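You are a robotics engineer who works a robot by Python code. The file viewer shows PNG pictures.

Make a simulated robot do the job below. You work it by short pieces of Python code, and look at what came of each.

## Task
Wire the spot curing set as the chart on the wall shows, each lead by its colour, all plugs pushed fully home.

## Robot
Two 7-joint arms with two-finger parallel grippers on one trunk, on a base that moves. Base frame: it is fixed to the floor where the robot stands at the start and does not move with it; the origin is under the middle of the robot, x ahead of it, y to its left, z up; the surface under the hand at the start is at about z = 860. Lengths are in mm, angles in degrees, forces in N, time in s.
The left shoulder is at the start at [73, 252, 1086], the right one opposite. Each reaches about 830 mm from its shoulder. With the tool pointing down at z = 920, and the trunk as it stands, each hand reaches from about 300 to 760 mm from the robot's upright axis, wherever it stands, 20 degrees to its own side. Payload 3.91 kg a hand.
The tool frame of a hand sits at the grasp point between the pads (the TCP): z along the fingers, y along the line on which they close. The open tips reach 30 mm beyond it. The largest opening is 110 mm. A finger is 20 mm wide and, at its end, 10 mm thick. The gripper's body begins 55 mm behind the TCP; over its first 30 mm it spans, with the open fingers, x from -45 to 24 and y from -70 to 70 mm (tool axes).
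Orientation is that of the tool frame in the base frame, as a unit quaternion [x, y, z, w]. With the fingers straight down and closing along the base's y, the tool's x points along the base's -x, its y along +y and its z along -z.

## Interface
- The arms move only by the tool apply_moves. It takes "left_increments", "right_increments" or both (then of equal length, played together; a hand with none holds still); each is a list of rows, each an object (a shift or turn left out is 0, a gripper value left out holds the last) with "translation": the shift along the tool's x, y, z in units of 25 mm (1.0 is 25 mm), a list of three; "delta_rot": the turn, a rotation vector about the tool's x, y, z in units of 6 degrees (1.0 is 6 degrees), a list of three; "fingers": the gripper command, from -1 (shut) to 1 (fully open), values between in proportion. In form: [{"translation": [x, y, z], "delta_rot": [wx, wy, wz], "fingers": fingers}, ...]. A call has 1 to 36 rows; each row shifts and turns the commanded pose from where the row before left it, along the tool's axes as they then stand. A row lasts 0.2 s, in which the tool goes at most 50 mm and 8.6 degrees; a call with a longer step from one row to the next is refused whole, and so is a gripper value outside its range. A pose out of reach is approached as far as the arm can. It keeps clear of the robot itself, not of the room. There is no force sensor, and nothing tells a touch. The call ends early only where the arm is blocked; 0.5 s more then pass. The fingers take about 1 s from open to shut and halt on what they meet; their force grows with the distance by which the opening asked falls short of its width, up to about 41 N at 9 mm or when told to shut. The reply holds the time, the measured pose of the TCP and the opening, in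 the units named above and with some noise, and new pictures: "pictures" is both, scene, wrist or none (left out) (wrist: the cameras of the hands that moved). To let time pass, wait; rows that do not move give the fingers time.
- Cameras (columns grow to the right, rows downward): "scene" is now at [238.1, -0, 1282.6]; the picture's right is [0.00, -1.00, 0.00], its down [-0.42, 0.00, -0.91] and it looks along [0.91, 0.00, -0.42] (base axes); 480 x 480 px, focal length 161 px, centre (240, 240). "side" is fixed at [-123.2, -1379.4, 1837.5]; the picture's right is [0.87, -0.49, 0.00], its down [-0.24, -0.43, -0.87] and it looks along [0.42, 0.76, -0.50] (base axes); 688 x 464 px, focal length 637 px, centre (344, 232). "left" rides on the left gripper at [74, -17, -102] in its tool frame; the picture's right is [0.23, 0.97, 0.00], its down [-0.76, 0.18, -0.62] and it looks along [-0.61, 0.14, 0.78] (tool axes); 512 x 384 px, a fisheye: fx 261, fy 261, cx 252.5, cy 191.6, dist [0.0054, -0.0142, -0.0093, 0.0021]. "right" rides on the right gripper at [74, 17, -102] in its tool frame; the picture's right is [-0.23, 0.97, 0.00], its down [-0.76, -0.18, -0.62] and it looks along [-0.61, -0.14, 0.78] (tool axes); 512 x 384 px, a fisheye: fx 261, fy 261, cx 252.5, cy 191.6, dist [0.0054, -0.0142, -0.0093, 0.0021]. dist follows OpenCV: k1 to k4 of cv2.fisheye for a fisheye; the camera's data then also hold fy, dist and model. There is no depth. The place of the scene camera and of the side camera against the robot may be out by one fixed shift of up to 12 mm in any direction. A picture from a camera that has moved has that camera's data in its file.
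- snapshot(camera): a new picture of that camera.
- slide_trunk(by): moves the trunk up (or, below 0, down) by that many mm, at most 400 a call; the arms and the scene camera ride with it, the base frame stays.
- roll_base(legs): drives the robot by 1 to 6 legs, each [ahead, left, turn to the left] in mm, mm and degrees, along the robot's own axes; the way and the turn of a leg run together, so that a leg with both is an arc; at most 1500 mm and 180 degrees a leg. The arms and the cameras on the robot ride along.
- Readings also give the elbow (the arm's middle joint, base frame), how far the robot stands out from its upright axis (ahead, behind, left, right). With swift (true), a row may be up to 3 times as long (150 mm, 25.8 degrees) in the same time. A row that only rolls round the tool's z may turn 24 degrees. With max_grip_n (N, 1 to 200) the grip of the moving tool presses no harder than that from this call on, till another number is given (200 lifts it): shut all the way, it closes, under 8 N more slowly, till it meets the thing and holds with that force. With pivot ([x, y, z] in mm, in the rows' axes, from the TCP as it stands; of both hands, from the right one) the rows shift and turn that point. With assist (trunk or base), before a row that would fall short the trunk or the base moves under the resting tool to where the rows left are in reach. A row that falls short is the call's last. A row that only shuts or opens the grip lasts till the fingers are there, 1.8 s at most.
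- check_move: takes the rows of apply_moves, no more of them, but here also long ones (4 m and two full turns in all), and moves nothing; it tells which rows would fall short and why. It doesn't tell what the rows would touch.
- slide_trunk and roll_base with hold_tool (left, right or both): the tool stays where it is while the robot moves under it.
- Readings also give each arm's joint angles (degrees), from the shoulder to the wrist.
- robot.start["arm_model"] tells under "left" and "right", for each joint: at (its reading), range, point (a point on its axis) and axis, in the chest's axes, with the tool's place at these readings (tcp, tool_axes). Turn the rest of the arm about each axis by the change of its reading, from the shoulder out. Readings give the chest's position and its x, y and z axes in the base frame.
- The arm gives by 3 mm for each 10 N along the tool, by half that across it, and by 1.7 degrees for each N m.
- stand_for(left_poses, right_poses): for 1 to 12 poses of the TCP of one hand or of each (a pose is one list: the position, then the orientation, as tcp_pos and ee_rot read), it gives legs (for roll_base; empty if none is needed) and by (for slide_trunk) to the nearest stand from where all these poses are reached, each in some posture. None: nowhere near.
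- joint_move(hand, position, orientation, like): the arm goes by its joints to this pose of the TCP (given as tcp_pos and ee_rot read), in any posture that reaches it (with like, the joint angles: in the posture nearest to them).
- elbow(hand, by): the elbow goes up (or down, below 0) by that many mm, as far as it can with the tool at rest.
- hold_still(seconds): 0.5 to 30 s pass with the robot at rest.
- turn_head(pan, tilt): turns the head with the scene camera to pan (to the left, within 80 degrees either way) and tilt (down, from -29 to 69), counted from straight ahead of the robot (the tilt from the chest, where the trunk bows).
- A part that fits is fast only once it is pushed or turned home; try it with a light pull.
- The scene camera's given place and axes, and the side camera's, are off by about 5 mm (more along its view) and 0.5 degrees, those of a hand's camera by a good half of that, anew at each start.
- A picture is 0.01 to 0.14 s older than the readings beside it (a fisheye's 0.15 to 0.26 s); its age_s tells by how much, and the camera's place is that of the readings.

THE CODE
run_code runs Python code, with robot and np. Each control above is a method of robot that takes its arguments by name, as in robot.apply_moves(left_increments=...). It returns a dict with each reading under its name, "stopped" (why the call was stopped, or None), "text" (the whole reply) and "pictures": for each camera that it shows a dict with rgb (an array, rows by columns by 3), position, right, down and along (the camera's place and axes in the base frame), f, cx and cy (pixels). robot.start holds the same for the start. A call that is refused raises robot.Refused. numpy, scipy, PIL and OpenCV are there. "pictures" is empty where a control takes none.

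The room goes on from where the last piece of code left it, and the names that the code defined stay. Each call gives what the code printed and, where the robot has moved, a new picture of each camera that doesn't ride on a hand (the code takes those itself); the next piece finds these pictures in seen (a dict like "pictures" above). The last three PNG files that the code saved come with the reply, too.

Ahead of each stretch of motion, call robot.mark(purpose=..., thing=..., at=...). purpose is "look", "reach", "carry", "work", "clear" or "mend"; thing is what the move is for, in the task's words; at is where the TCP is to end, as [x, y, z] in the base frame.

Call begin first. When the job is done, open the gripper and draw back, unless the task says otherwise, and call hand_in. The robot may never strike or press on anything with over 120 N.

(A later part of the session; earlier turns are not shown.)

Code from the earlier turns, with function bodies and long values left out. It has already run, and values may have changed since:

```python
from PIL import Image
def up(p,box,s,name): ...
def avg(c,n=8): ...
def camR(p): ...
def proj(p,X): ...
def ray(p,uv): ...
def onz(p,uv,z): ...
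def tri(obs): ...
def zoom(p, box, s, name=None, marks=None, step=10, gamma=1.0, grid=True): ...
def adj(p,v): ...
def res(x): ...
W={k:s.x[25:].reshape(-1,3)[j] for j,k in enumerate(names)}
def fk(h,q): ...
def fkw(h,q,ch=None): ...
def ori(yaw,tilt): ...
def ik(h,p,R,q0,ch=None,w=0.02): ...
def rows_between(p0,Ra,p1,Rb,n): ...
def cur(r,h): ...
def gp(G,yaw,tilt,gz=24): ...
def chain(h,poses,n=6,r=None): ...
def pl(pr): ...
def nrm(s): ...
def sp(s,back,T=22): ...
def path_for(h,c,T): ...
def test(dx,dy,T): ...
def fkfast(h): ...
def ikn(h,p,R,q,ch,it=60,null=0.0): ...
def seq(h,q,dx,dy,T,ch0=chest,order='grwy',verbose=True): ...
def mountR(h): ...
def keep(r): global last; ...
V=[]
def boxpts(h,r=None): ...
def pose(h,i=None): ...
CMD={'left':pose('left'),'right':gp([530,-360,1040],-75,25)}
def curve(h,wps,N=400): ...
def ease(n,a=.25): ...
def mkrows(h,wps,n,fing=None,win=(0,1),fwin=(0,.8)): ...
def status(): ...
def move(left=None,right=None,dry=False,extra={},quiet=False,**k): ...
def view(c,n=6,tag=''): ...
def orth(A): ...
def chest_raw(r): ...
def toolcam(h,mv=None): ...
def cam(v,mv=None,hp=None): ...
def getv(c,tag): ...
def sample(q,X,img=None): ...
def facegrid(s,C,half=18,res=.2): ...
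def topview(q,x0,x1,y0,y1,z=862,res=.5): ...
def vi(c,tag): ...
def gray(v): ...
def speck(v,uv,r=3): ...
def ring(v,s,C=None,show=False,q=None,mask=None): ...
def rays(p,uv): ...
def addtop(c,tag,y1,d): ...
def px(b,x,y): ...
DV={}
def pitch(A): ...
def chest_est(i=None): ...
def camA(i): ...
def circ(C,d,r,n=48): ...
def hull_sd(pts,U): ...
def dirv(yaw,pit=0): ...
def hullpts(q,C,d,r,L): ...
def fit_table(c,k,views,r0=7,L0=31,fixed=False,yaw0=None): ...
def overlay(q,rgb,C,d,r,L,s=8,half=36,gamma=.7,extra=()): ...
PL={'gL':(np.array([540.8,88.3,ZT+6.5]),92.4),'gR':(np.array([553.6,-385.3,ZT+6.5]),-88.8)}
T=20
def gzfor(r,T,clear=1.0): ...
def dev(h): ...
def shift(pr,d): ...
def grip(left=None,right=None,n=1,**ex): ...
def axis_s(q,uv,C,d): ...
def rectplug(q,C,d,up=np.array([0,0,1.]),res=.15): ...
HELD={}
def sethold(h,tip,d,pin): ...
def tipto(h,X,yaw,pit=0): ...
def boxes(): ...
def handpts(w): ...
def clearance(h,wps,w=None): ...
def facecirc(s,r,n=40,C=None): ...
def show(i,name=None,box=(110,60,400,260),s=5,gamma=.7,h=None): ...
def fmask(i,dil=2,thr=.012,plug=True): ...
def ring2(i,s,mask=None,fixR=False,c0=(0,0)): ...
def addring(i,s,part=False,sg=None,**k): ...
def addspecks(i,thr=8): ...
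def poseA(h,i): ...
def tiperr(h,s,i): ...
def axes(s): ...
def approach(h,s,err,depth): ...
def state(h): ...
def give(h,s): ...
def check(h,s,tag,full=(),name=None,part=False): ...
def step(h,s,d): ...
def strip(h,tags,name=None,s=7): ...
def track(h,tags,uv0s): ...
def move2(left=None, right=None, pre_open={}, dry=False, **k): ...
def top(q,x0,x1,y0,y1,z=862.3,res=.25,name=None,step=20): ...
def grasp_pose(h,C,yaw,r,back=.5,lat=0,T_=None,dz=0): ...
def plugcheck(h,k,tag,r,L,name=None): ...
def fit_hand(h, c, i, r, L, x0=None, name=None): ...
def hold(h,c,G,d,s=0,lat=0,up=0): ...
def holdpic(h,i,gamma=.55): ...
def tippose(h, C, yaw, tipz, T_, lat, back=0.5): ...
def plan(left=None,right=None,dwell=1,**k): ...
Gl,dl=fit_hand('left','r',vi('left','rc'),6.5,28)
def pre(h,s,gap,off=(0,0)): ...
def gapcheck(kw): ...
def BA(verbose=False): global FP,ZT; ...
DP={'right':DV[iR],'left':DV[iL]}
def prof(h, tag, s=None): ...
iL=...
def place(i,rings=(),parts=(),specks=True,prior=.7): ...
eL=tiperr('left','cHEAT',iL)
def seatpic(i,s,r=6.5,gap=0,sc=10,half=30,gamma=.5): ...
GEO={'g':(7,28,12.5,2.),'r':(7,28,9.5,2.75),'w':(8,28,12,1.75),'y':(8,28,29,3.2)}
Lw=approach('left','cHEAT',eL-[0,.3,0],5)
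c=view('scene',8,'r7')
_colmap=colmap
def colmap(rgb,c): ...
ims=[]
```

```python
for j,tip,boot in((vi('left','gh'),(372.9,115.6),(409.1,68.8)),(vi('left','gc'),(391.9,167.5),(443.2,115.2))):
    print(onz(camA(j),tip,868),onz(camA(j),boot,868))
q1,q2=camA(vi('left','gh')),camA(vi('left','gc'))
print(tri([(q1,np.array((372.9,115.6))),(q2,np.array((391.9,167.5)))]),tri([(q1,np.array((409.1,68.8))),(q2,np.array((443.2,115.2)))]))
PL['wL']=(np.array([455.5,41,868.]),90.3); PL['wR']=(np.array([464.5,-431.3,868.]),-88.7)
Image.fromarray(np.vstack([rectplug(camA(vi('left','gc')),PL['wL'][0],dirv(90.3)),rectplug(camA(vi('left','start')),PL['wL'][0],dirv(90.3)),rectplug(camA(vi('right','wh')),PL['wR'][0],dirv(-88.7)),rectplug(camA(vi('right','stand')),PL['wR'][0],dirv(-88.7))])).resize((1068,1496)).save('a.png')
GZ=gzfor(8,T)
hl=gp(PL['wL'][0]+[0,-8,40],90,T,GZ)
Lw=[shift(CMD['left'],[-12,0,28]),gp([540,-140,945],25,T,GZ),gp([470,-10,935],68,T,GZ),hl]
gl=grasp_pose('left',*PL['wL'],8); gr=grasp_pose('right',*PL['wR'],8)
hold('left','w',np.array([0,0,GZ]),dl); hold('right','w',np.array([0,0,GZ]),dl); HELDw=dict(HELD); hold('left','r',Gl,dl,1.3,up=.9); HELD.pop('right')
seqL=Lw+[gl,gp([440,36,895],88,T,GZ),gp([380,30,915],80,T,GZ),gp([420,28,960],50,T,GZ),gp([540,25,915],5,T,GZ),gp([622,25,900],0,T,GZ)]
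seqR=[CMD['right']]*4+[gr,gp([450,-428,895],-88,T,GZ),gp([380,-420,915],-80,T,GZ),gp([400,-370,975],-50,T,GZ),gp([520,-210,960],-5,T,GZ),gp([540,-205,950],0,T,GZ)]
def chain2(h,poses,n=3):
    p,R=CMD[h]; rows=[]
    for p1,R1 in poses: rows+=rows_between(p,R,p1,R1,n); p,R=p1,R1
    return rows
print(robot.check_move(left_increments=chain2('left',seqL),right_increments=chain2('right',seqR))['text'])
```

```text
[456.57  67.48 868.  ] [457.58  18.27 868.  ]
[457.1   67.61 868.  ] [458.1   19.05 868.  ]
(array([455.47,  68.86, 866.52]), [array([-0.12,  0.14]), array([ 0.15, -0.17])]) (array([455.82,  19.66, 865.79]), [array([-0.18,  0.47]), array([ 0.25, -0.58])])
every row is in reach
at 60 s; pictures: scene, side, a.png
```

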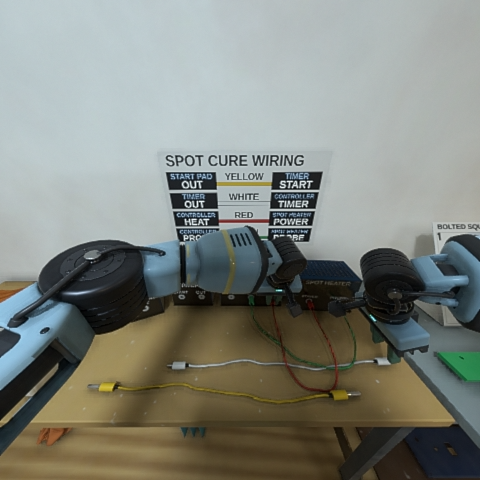

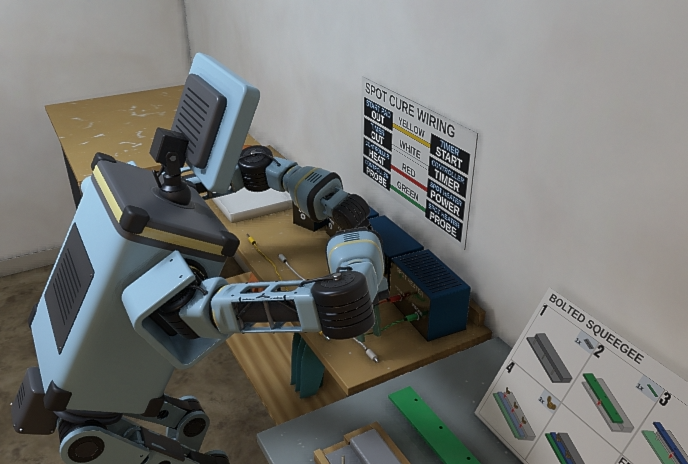

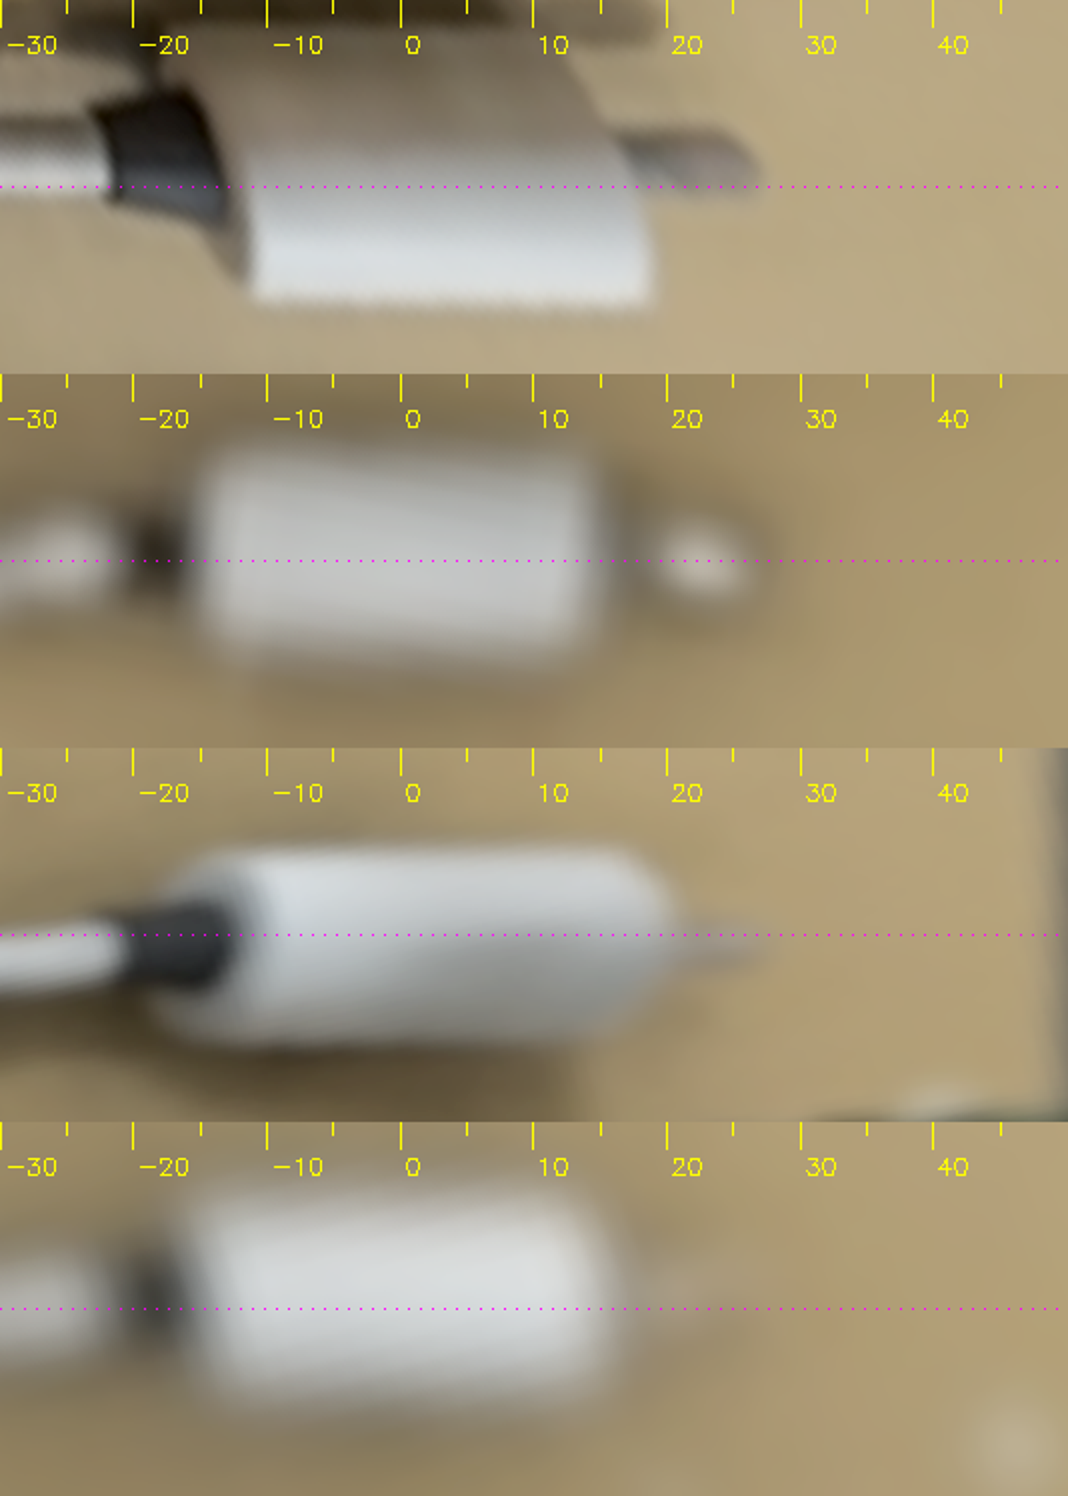

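```python
GEO['w']=(7.5,28,12,1.9); GZ=gzfor(7.5,T); ZT=860.
PL['wL']=(np.array([456.3,41.2,867.5]),90.6); PL['wR']=(np.array([464.8,-431.2,867.5]),-88.7)
DEV={'left':np.array([.6,-.2,.5]),'right':np.array([-.3,.2,.3])}
gl=grasp_pose('left',*PL['wL'],7.5,back=.8); gr=grasp_pose('right',*PL['wR'],7.5,back=.8)
Lw=[shift(CMD['left'],[-12,0,28]),gp([540,-135,945],26,T,GZ),gp([470,5,925],72,T,GZ),shift(gl,[0,-2,20]),gl]
Rw=[shift(gr,[0,1,14]),gr]
print(clearance('left',Lw,32),clearance('right',Rw,32))
kw,_,n=plan(left=Lw,right=Rw,wr=(.55,1),n=23); gapcheck(kw)
robot.mark(purpose='clear',thing='red plug in HEAT',at=[float(x) for x in Lw[0][0]])
t=robot.check_move(**kw)['text']
if 'every row' in t:
    grip(left=32); HELD.clear()
    robot.mark(purpose='reach',thing='white lead, both plugs',at=[float(x) for x in gl[0]])
    move(left=Lw,right=Rw,wr=(.55,1),n=23,dwell=2)
    ims=[]
    for h,k in(('left','wL'),('right','wR')):
        v=view(h,8,'wd'); j=len(V)-1; p,R=pose(h); print(h,'tip z',(p+R@[10,0,30])[2],R.T@(PL[k][0]-p))
        ims.append(overlay(camA(j),v['rgb'],PL[k][0],dirv(PL[k][1]),7.5,28,s=7,half=55))
    Image.fromarray(np.hstack(ims)).save('a.png')
else: print(t)
```

```text
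(6.2, 'c', np.float64(0.0), [-10.0, 10.0, 30.0]) (88.2, 'h', np.float64(0.76), [-24.0, 56.0, -55.0])
[(240, 60), (238, 59), (235, 57), (233, 53), (234, 52), (240, 56), (249, 64), (260, 68), (271, 73), (284, 80), (299, 89), (315, 100), (332, 112), (349, 125), (367, 141), (383, 157), (397, 170), (410, 181), (419, 192), (425, 198), (427, 201), (429, 202), (429, 203), (429, 203)]
left pos [ 607.42 -196.86  924.47] dev(world) [ 0.64 -0.05  0.66] rot [-0.2  -0.18  0.12] w 32.2 q [130.9, -6.5, -101.9, 66.7, 85.1, -75.8, 74.0] read-fk [-0.52  0.66  0.33]
right pos [ 463.84 -410.71  937.39] dev(world) [-0.23  0.46 -0.33] rot [-0.04  0.18  0.11] w 31.5 q [148.3, 52.2, -117.7, 120.1, -87.3, 95.2, -27.5] read-fk [-0.44 -0.59  0.71]
t 60.2 stopped None chest [75.6, -99.7, 1094.9] [0.8591, 0.0, -0.5117] [-350.0, 164.0]
23 rows
left pos [455.46  31.46 892.86] dev(world) [-0.34 -0.    0.74] rot [-0.03  0.   -0.17] w 32.2 q [150.3, 16.3, -125.9, 112.1, 107.0, -76.6, 172.3] read-fk [1.24 0.04 0.14]
right pos [ 465.05 -421.78  893.17] dev(world) [ 0.18 -0.32  0.86] rot [-0.08  0.16 -0.21] w 31.5 q [143.6, 53.4, -120.3, 120.2, -93.3, 91.2, -27.5] read-fk [-0.55 -0.62 -0.97]
t 65.3 stopped None chest [75.6, -99.8, 1094.7] [0.8591, 0.0, -0.5119] [-350.0, 164.0]
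left tip z 861.2443792683595 [-0.49 -0.91 27.16]
right tip z 861.5626483509932 [-0.03 -0.36 27.34]
at 65 s; pictures: scene, side, a.png
```

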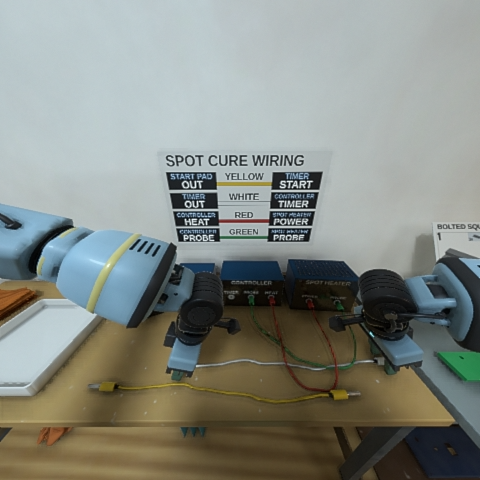

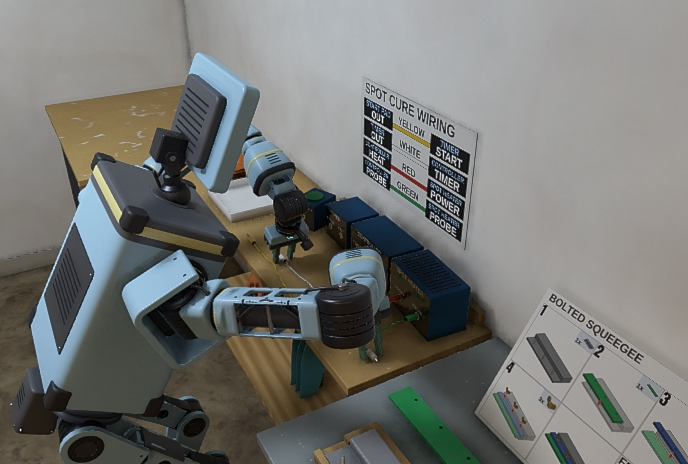

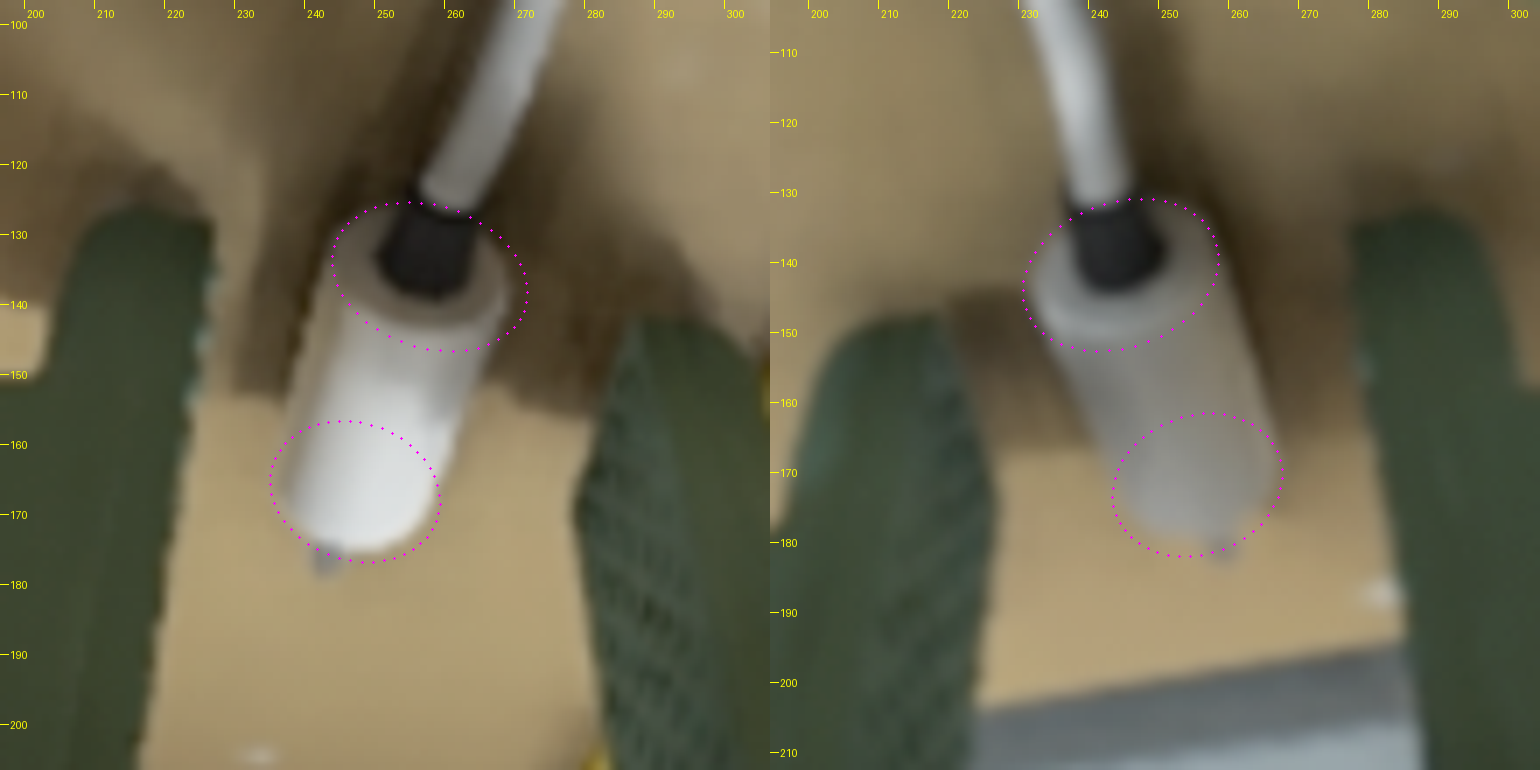

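```python
grip(0,0,n=2)
GEO['w']=(7,28,12,1.9); GEO['y']=(7,28,29,3.2)
GT={}
for h in('left','right'):
    view(h,8,'wc'); GT[h]=fit_hand(h,'w',len(V)-1,7,28); print(GT[h]); hold(h,'w',*GT[h],s=0)
Image.fromarray(np.hstack([holdpic(h,vi(h,'wc')) for h in('left','right')])).save('a.png')
```

```text
left pos [455.74  31.24 893.31] dev(world) [-0.06 -0.22  1.2 ] rot [-0.   -0.09 -0.27] w 12.1 q [150.3, 16.3, -125.8, 112.1, 106.9, -76.7, 172.3] read-fk [ 0.96  0.26 -0.41]
right pos [ 464.72 -421.78  892.5 ] dev(world) [-0.15 -0.31  0.19] rot [-0.08  0.26 -0.21] w 12.3 q [143.5, 53.4, -120.3, 120.2, -93.3, 91.2, -27.5] read-fk [-0.32 -0.52 -0.4 ]
t 66.3 stopped None chest [75.6, -99.8, 1094.7] [0.8591, 0.0, -0.5119] [-350.0, 164.0]
(array([ 0.,  0., 28.]), array([-0.94,  0.  ,  0.34]))
(array([ 0.  ,  0.  , 27.15]), array([-0.94,  0.  ,  0.34]))
at 66 s; pictures: scene, side, a.png
```

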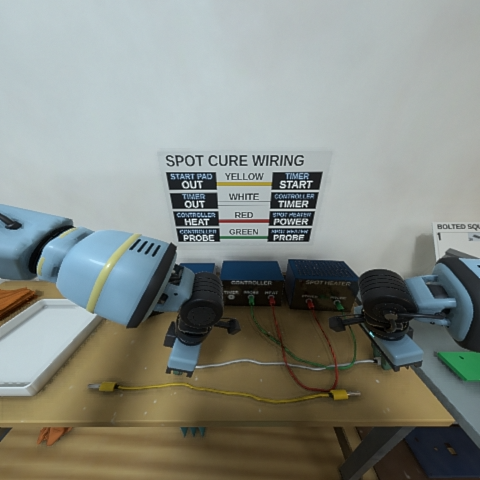

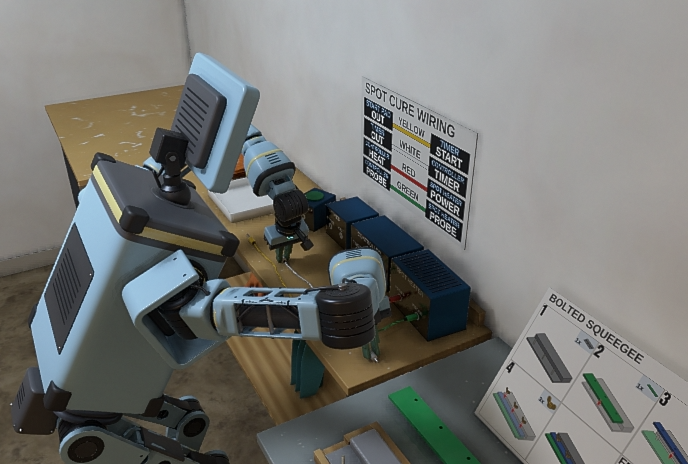

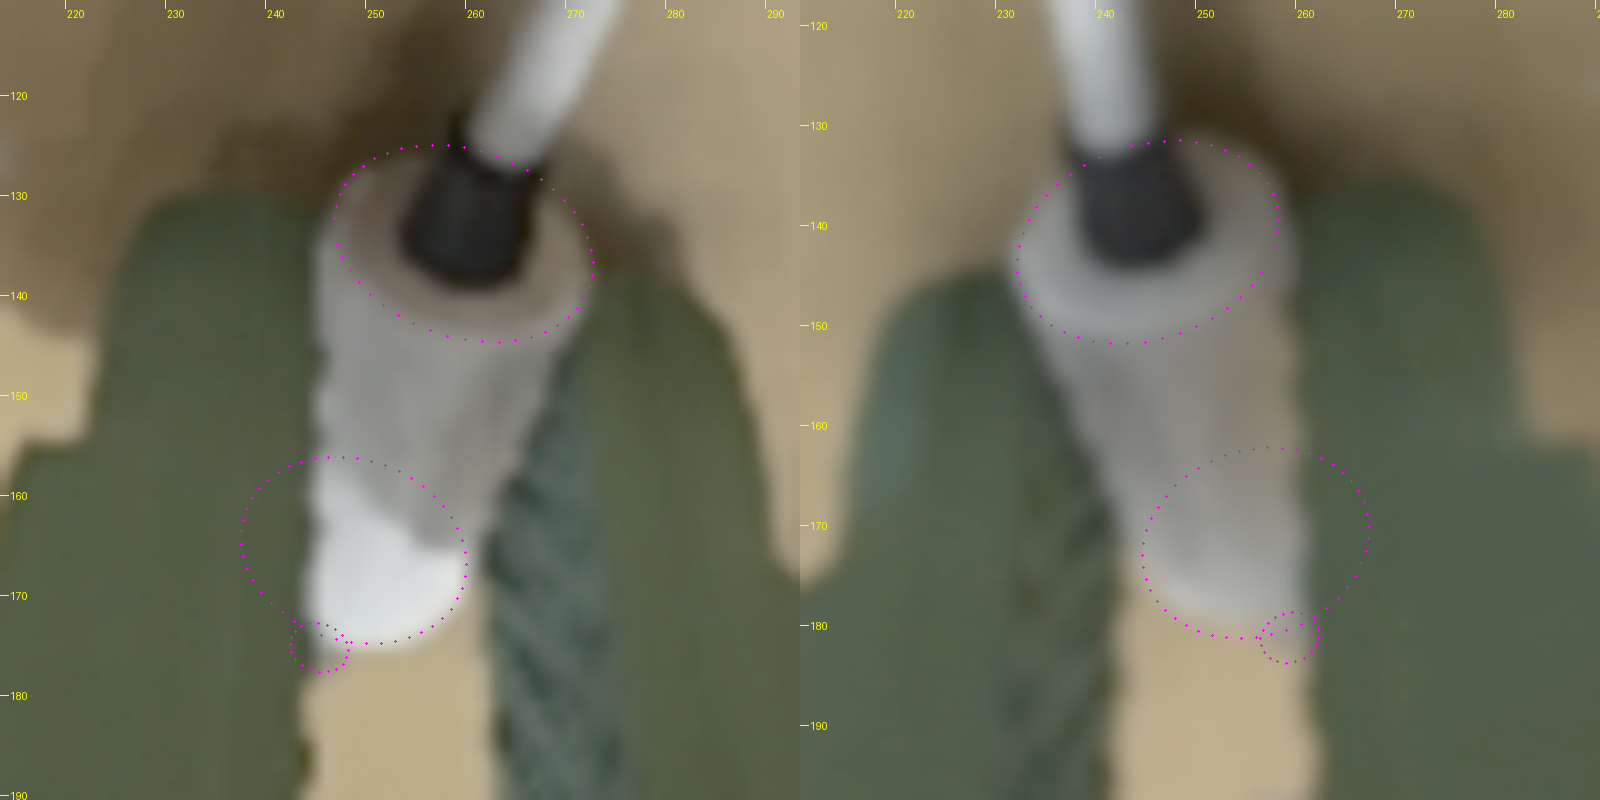

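```python
hold('left','w',*GT['left'],s=.2,up=.3); hold('right','w',*GT['right'],s=-.2)
GZ=27.6
Lw=[gp([450,40,890],90,T,GZ),gp([412,38,922],86,T,GZ),gp([378,33,945],80,T,GZ)]
Rw=[gp([457,-431,890],-88.5,T,GZ),gp([414,-431,922],-86,T,GZ),gp([374,-430,948],-80,T,GZ)]
kw,_,n=plan(left=Lw,right=Rw,n=9); gapcheck(kw)
robot.mark(purpose='carry',thing='white lead, out from under the red loop',at=[float(x) for x in Rw[-1][0]])
move(left=Lw,right=Rw,n=9,dwell=0)
c=view('scene',4,'w1'); zoom(c,(130,270,460,450),5,'a.png',gamma=.8)
c=view('side',4,'w1'); zoom(c,(250,200,450,400),6,'b.png',gamma=.7)
view('right',4,'w1'); view('left',4,'w1');
```

```text
[(429, 203), (429, 202), (428, 201), (427, 199), (427, 197), (426, 195), (424, 191), (422, 188), (421, 187), (421, 187)]
9 rows
left pos [377.44  22.83 971.49] dev(world) [ 1.08 -0.88  0.55] rot [-0.11  0.3   0.32] w 12.1 q [162.4, 18.7, -117.3, 126.7, 115.6, -79.7, 171.8] read-fk [-0.04 -0.13  1.11]
right pos [ 372.2  -420.76  974.15] dev(world) [-0.16 -0.06  0.22] rot [-0.03  0.18  0.07] w 12.3 q [156.0, 63.9, -113.7, 139.9, -83.2, 102.0, -28.6] read-fk [-0.4  -0.24 -0.35]
t 68.6 stopped None chest [76.2, -100.6, 1096.3] [0.8596, 0.0, -0.511] [-350.0, 164.0]
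at 69 s; pictures: scene, side, a.png, b.png
```

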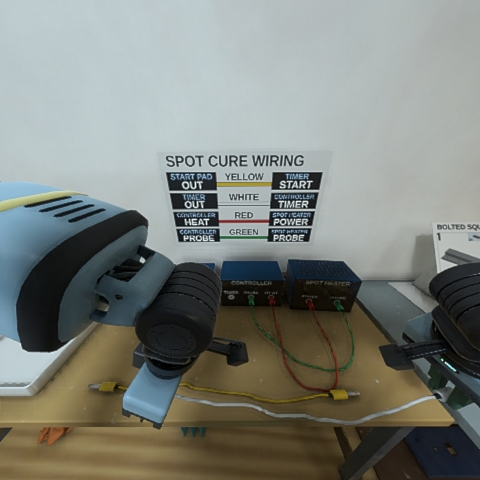

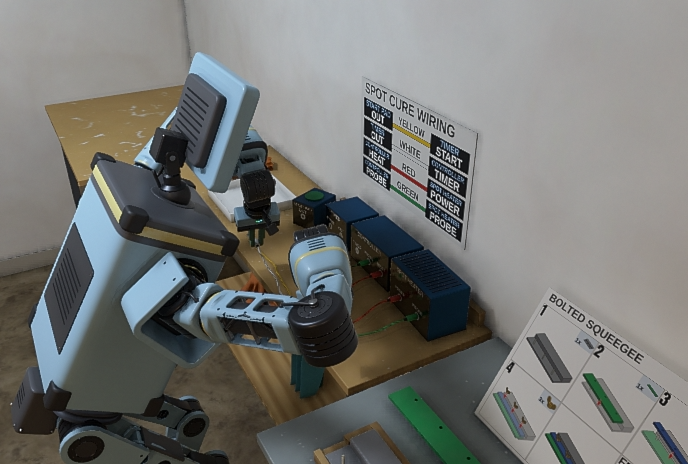

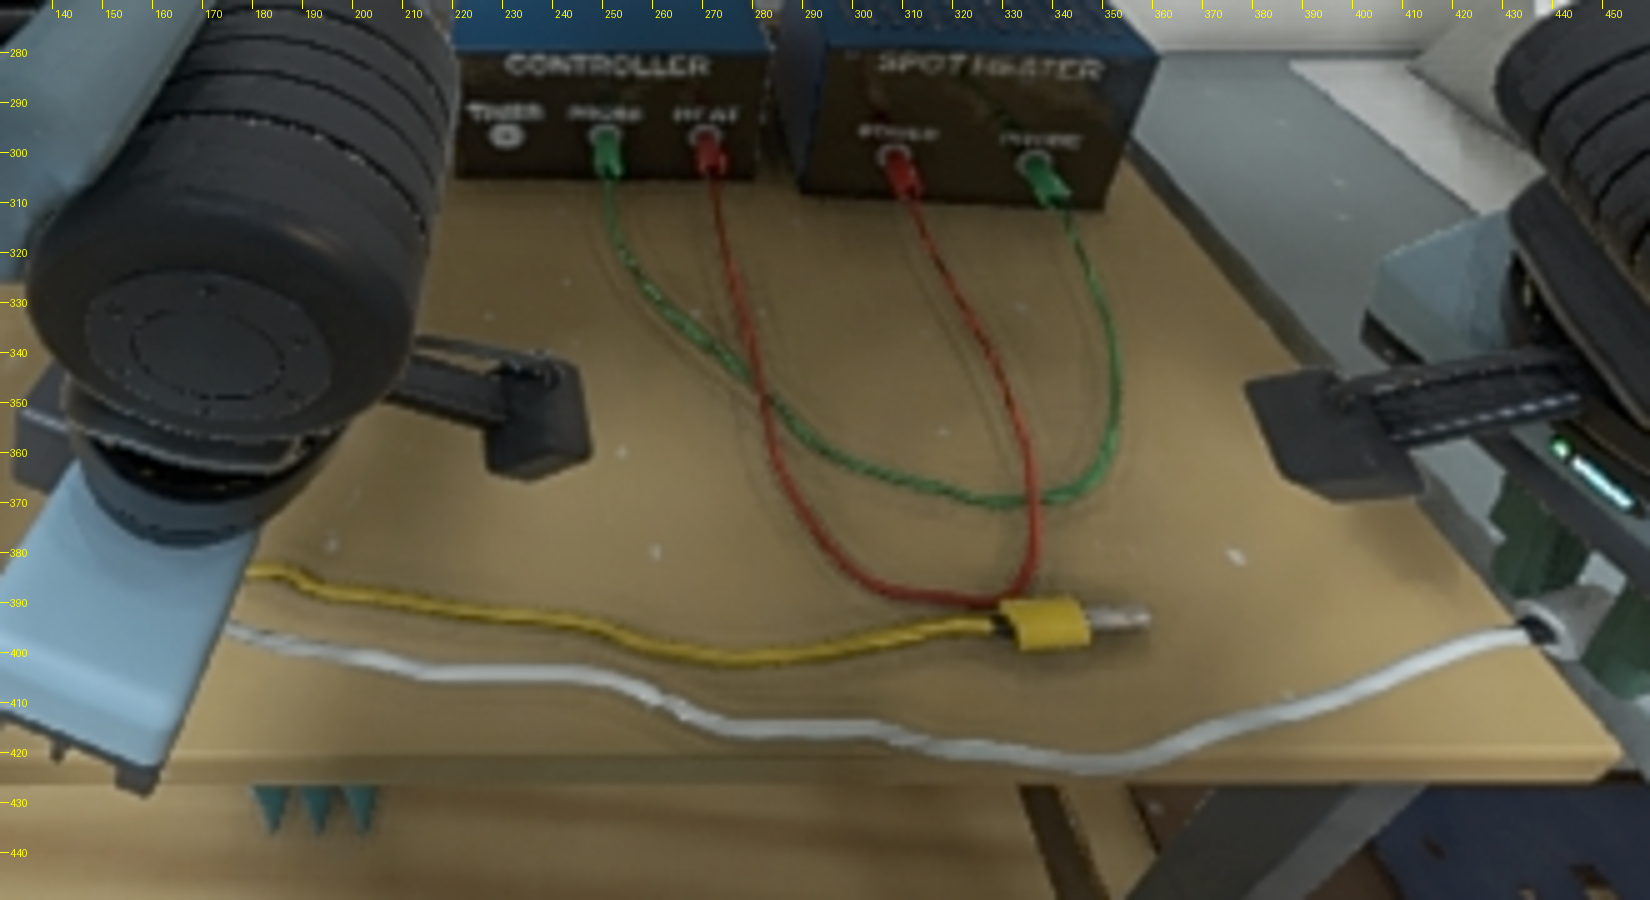

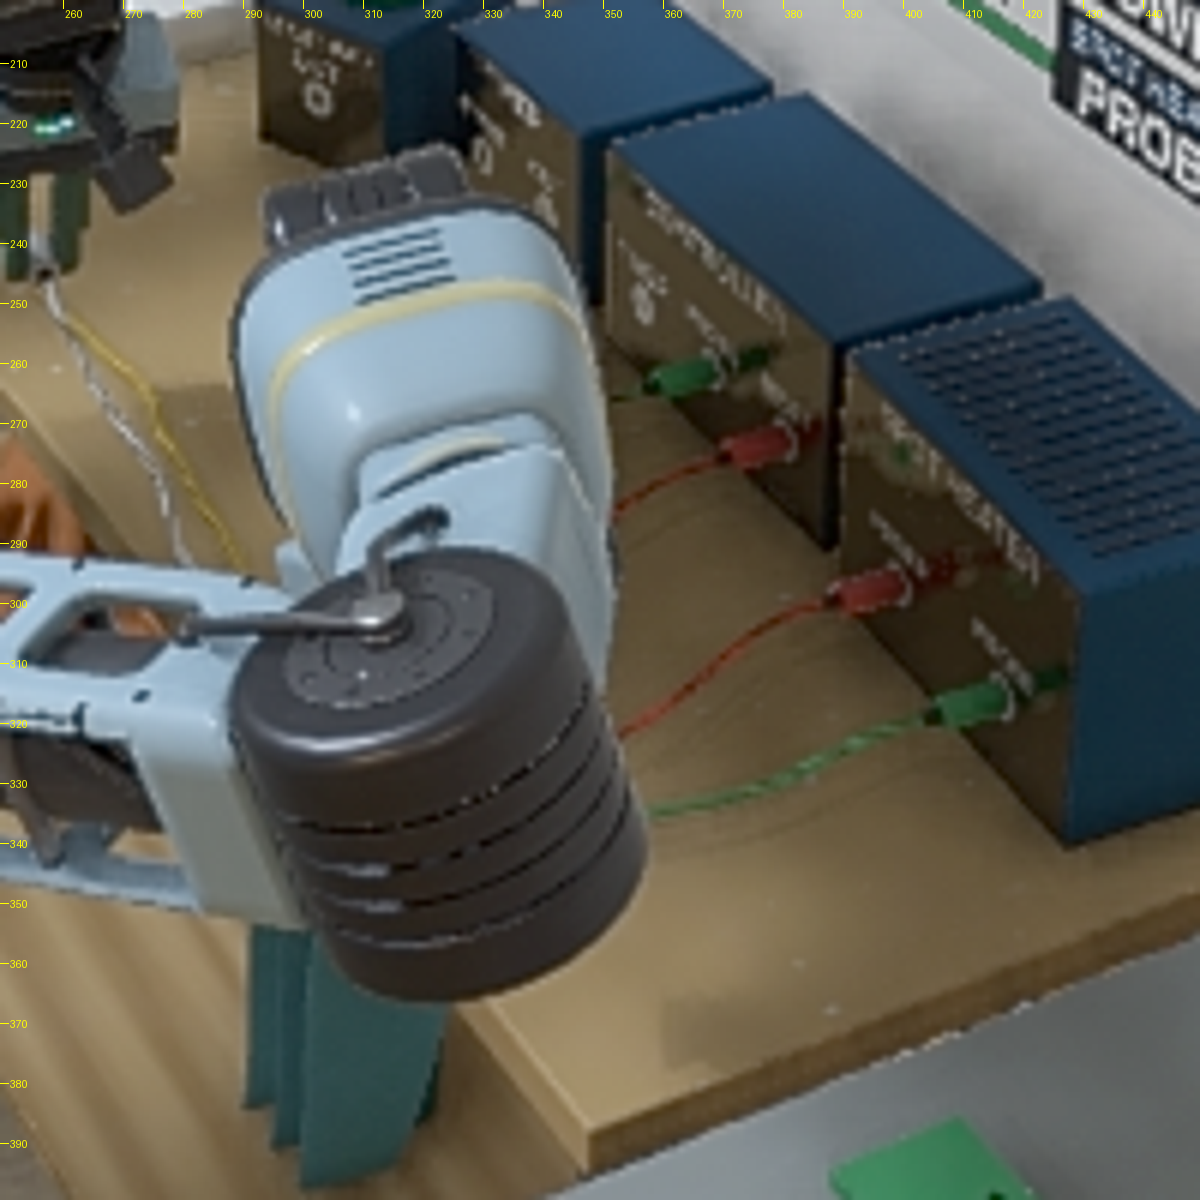

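```python
DEV['left']=np.array([.6,-.2,.8])
Lw=[gp([460,36,962],52,T,GZ),gp([550,29,928],14,T,GZ),pre('left','tOUT',22,(0,2)),pre('left','tOUT',13)]
Rw=[gp([458,-375,975],-52,T,GZ),gp([528,-270,972],-16,T,GZ),gp([560,-175,950],-1,T,GZ)]
print(clearance('left',Lw),clearance('right',Rw))
kw,_,n=plan(left=Lw,right=Rw); gapcheck(kw)
robot.mark(purpose='carry',thing='white lead',at=[float(x) for x in Lw[-1][0]])
if move(left=Lw,right=Rw,dwell=2):
    view('left',8,'wp'); iL=len(V)-1; view('right',8,'ww'); iR=len(V)-1
    place(iL,['tSTART','cTIMER'],['tOUT']); eL=tiperr('left','tOUT',iL)
    show(iL,'a.png',box=(40,40,440,260),s=4); show(iR,'b.png',box=(0,20,512,260),s=3)
    Image.fromarray(np.hstack([holdpic('left',iL),holdpic('right',iR)])).save('c.png')
```

```text
(29.7, 't', np.float64(1.0), [-10.0, -10.0, 30.0]) (62.8, 'c', np.float64(1.0), [-10.0, -10.0, 30.0])
[(419, 184), (415, 180), (410, 175), (402, 169), (392, 163), (381, 159), (368, 157), (355, 156), (341, 158), (325, 160), (309, 162), (290, 158), (269, 140), (247, 123), (230, 108), (217, 97), (210, 90), (210, 90)]
17 rows
left pos [586.94  25.61 926.27] dev(world) [ 0.24 -0.07  1.04] rot [ 0.16 -0.1   0.18] w 12.1 q [138.0, 30.1, -109.3, 102.5, 82.8, -70.6, 74.2] read-fk [ 0.26 -0.11 -0.17]
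right pos [ 550.6  -174.96  974.94] dev(world) [ 0.03 -0.13 -1.  ] rot [ 0.3  -0.05 -0.03] w 12.3 q [142.1, 24.6, -104.2, 105.3, -92.4, 76.6, -98.1] read-fk [0.2  0.36 0.46]
t 72.6 stopped None chest [76.4, -101.0, 1098.0] [0.8602, 0.0, -0.5099] [-350.0, 164.0]
left wp tSTART [325.42 202.03] [-0.3   0.34 10.14  3.93  0.74] 2.7
left wp cTIMER [109.55 162.02] [ 0.34 -0.   10.15  2.28  0.78] 2.4
left wp tOUT [240.57 186.66] [ 0.17  0.03 10.2   2.4   0.81] 1.3
left wp ['s1']
dv [ 0.55  0.12 -0.17  0.04  0.   -0.04] res ['tSTART', 'cTIMER', 'tOUT', 's1'] [-0.4  0.4  0.1 -0.3  0.6 -0.4 -0.   0.5]
left tOUT tip along,left,up [-12.77   0.43   0.12] yaw,pitch [0.14 0.09]
at 73 s; pictures: scene, side, a.png, b.png, c.png
```

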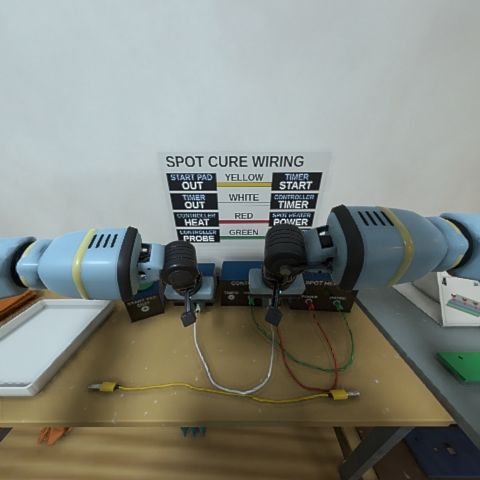

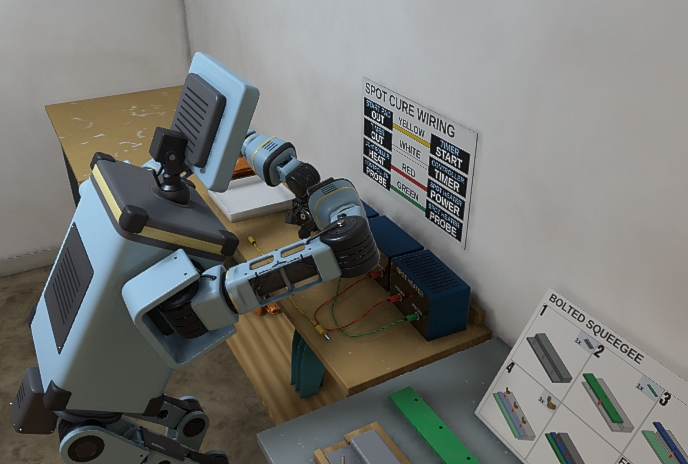

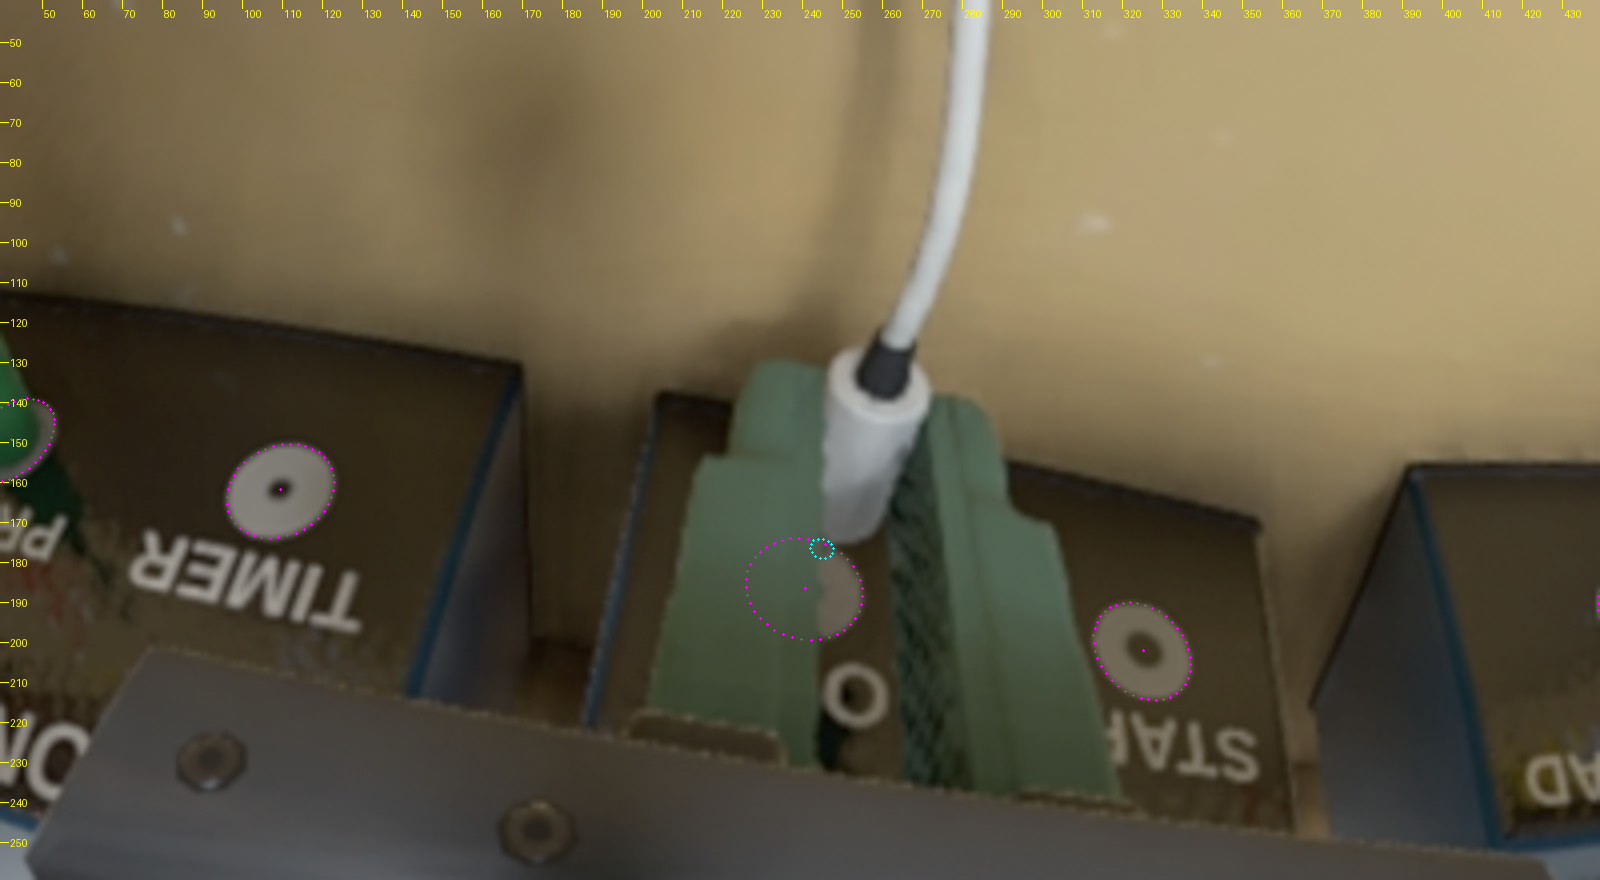

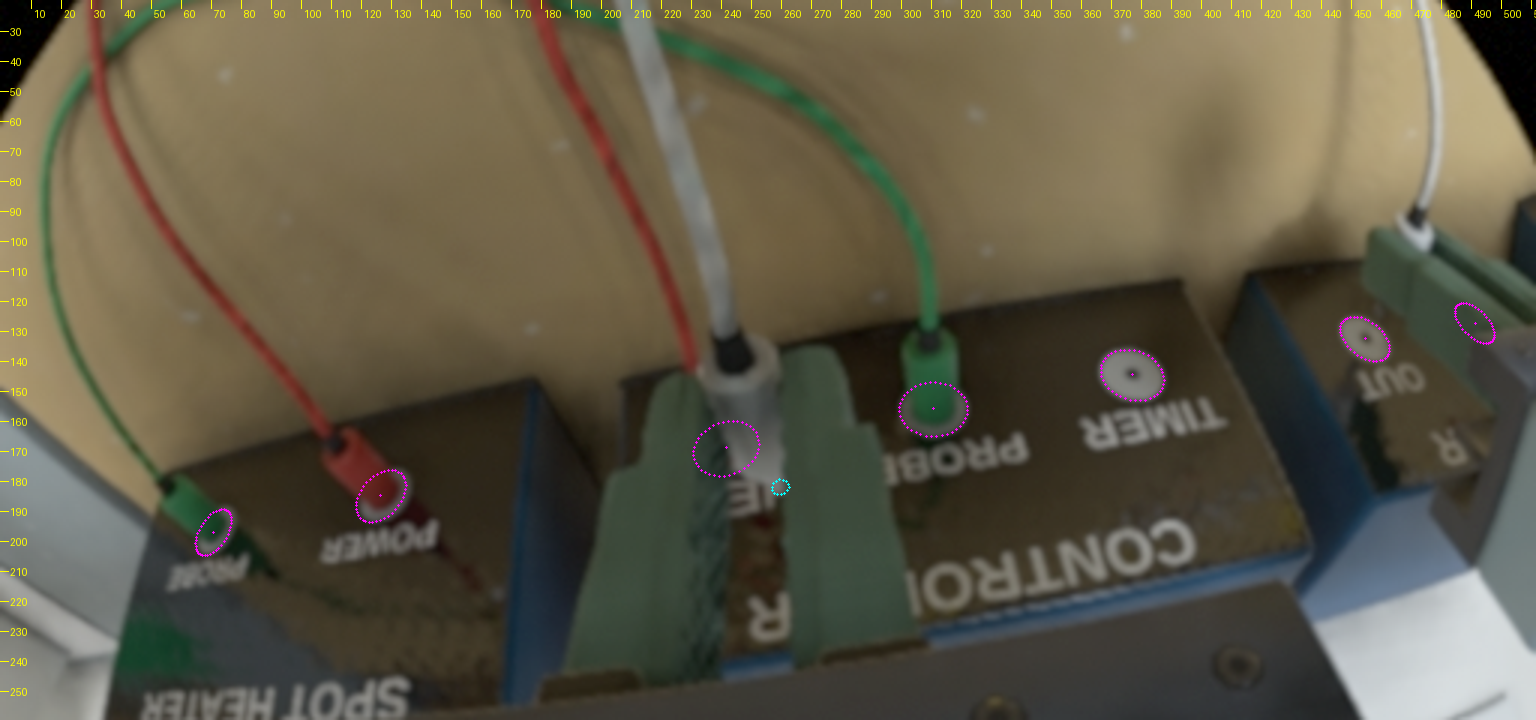

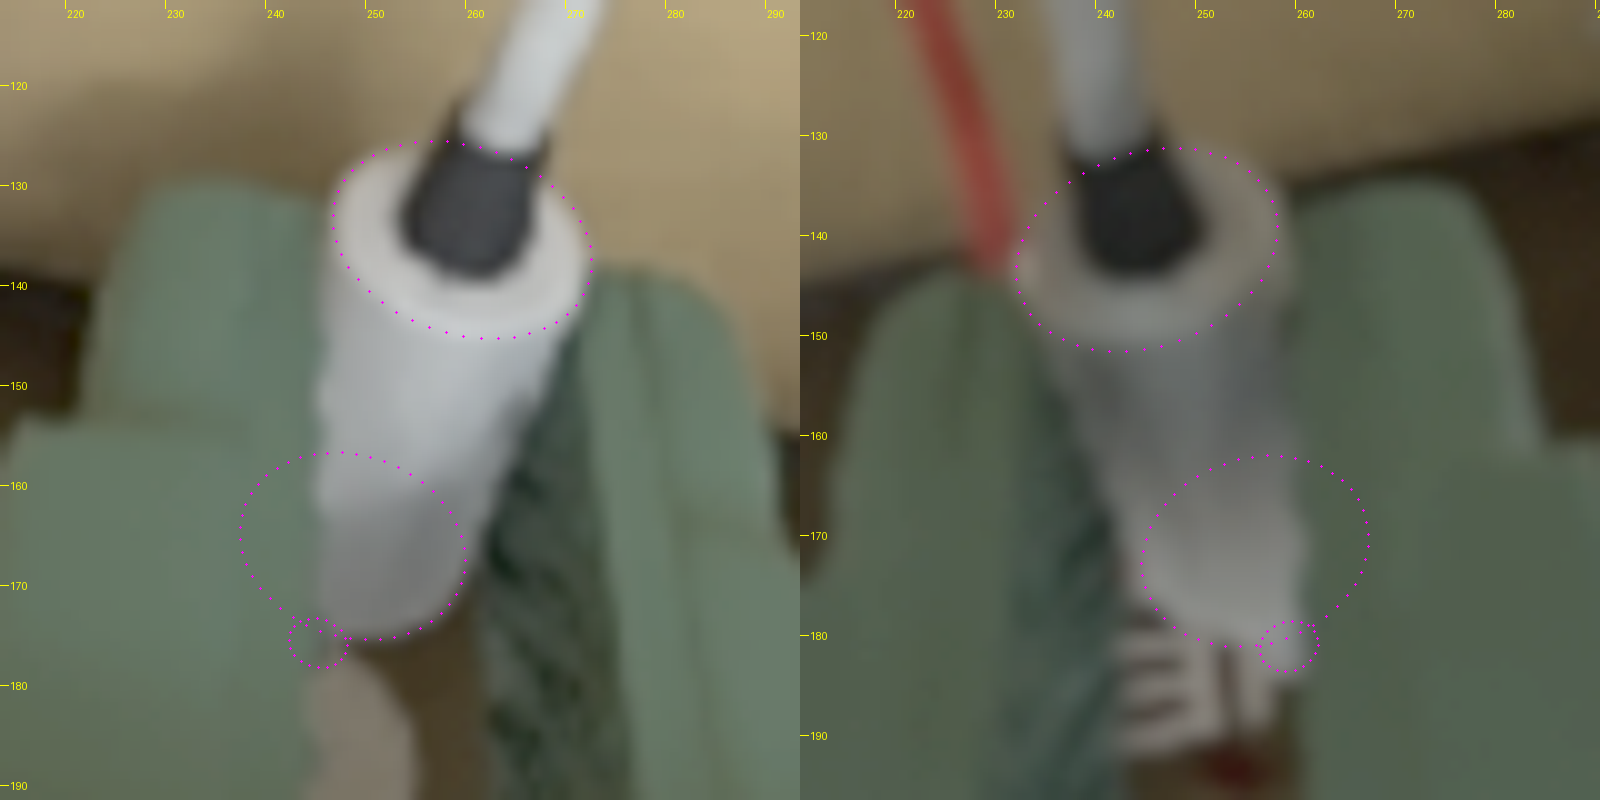

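```python
S0={h:state(h) for h in('left','right')}; DP['left']=DV[iL]
Lw=approach('left','tOUT',eL-[0,.2,0],5.5)
robot.mark(purpose='work',thing='white plug into TIMER OUT',at=[float(x) for x in Lw[-1][0]])
move(left=Lw,n=6,dwell=2); give('left','tOUT')
check('left','tOUT','w4',['tSTART','cTIMER'],part=True); strip('left',['wp','w4'],'a.png',s=9);
```

```text
6 rows
left pos [605.05  25.75 926.43] dev(world) [0.08 0.29 1.32] rot [-0.1  -0.05  0.18] w 12.1 q [136.9, 29.0, -108.7, 98.1, 83.5, -70.2, 71.0] read-fk [ 0.25  0.45 -0.33]
right pos [ 551.38 -174.95  975.67] dev(world) [ 0.81 -0.12 -0.27] rot [ 0.17 -0.1  -0.06] w 12.3 q [142.1, 24.5, -104.2, 105.1, -92.4, 76.7, -98.2] read-fk [0.22 0.75 0.03]
t 74.4 stopped None chest [76.0, -100.5, 1098.0] [0.8604, -0.0001, -0.5096] [-350.0, 164.0]
left lag along,left,up [-0.16  0.35  0.28] rot [-0.1  -0.05  0.18]
left w4 tSTART [335.97 191.36] [ 0.55 -0.9  10.02  3.86  0.75] 1.7
left w4 cTIMER [104.29 147.4 ] [-0.6  -1.81 10.05  2.28  0.77] 2.4
left w4 tOUT [245.8  173.25] [ 0.07 -1.07 10.2   2.4   0.58] 2.2
dv [-0.83  0.07 -0.64  0.16  0.02 -0.12]
left tOUT tip along,left,up [ 3.94  0.39 -0.22] yaw,pitch [0.06 0.03]
at 74 s; pictures: scene, side, a.png
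```

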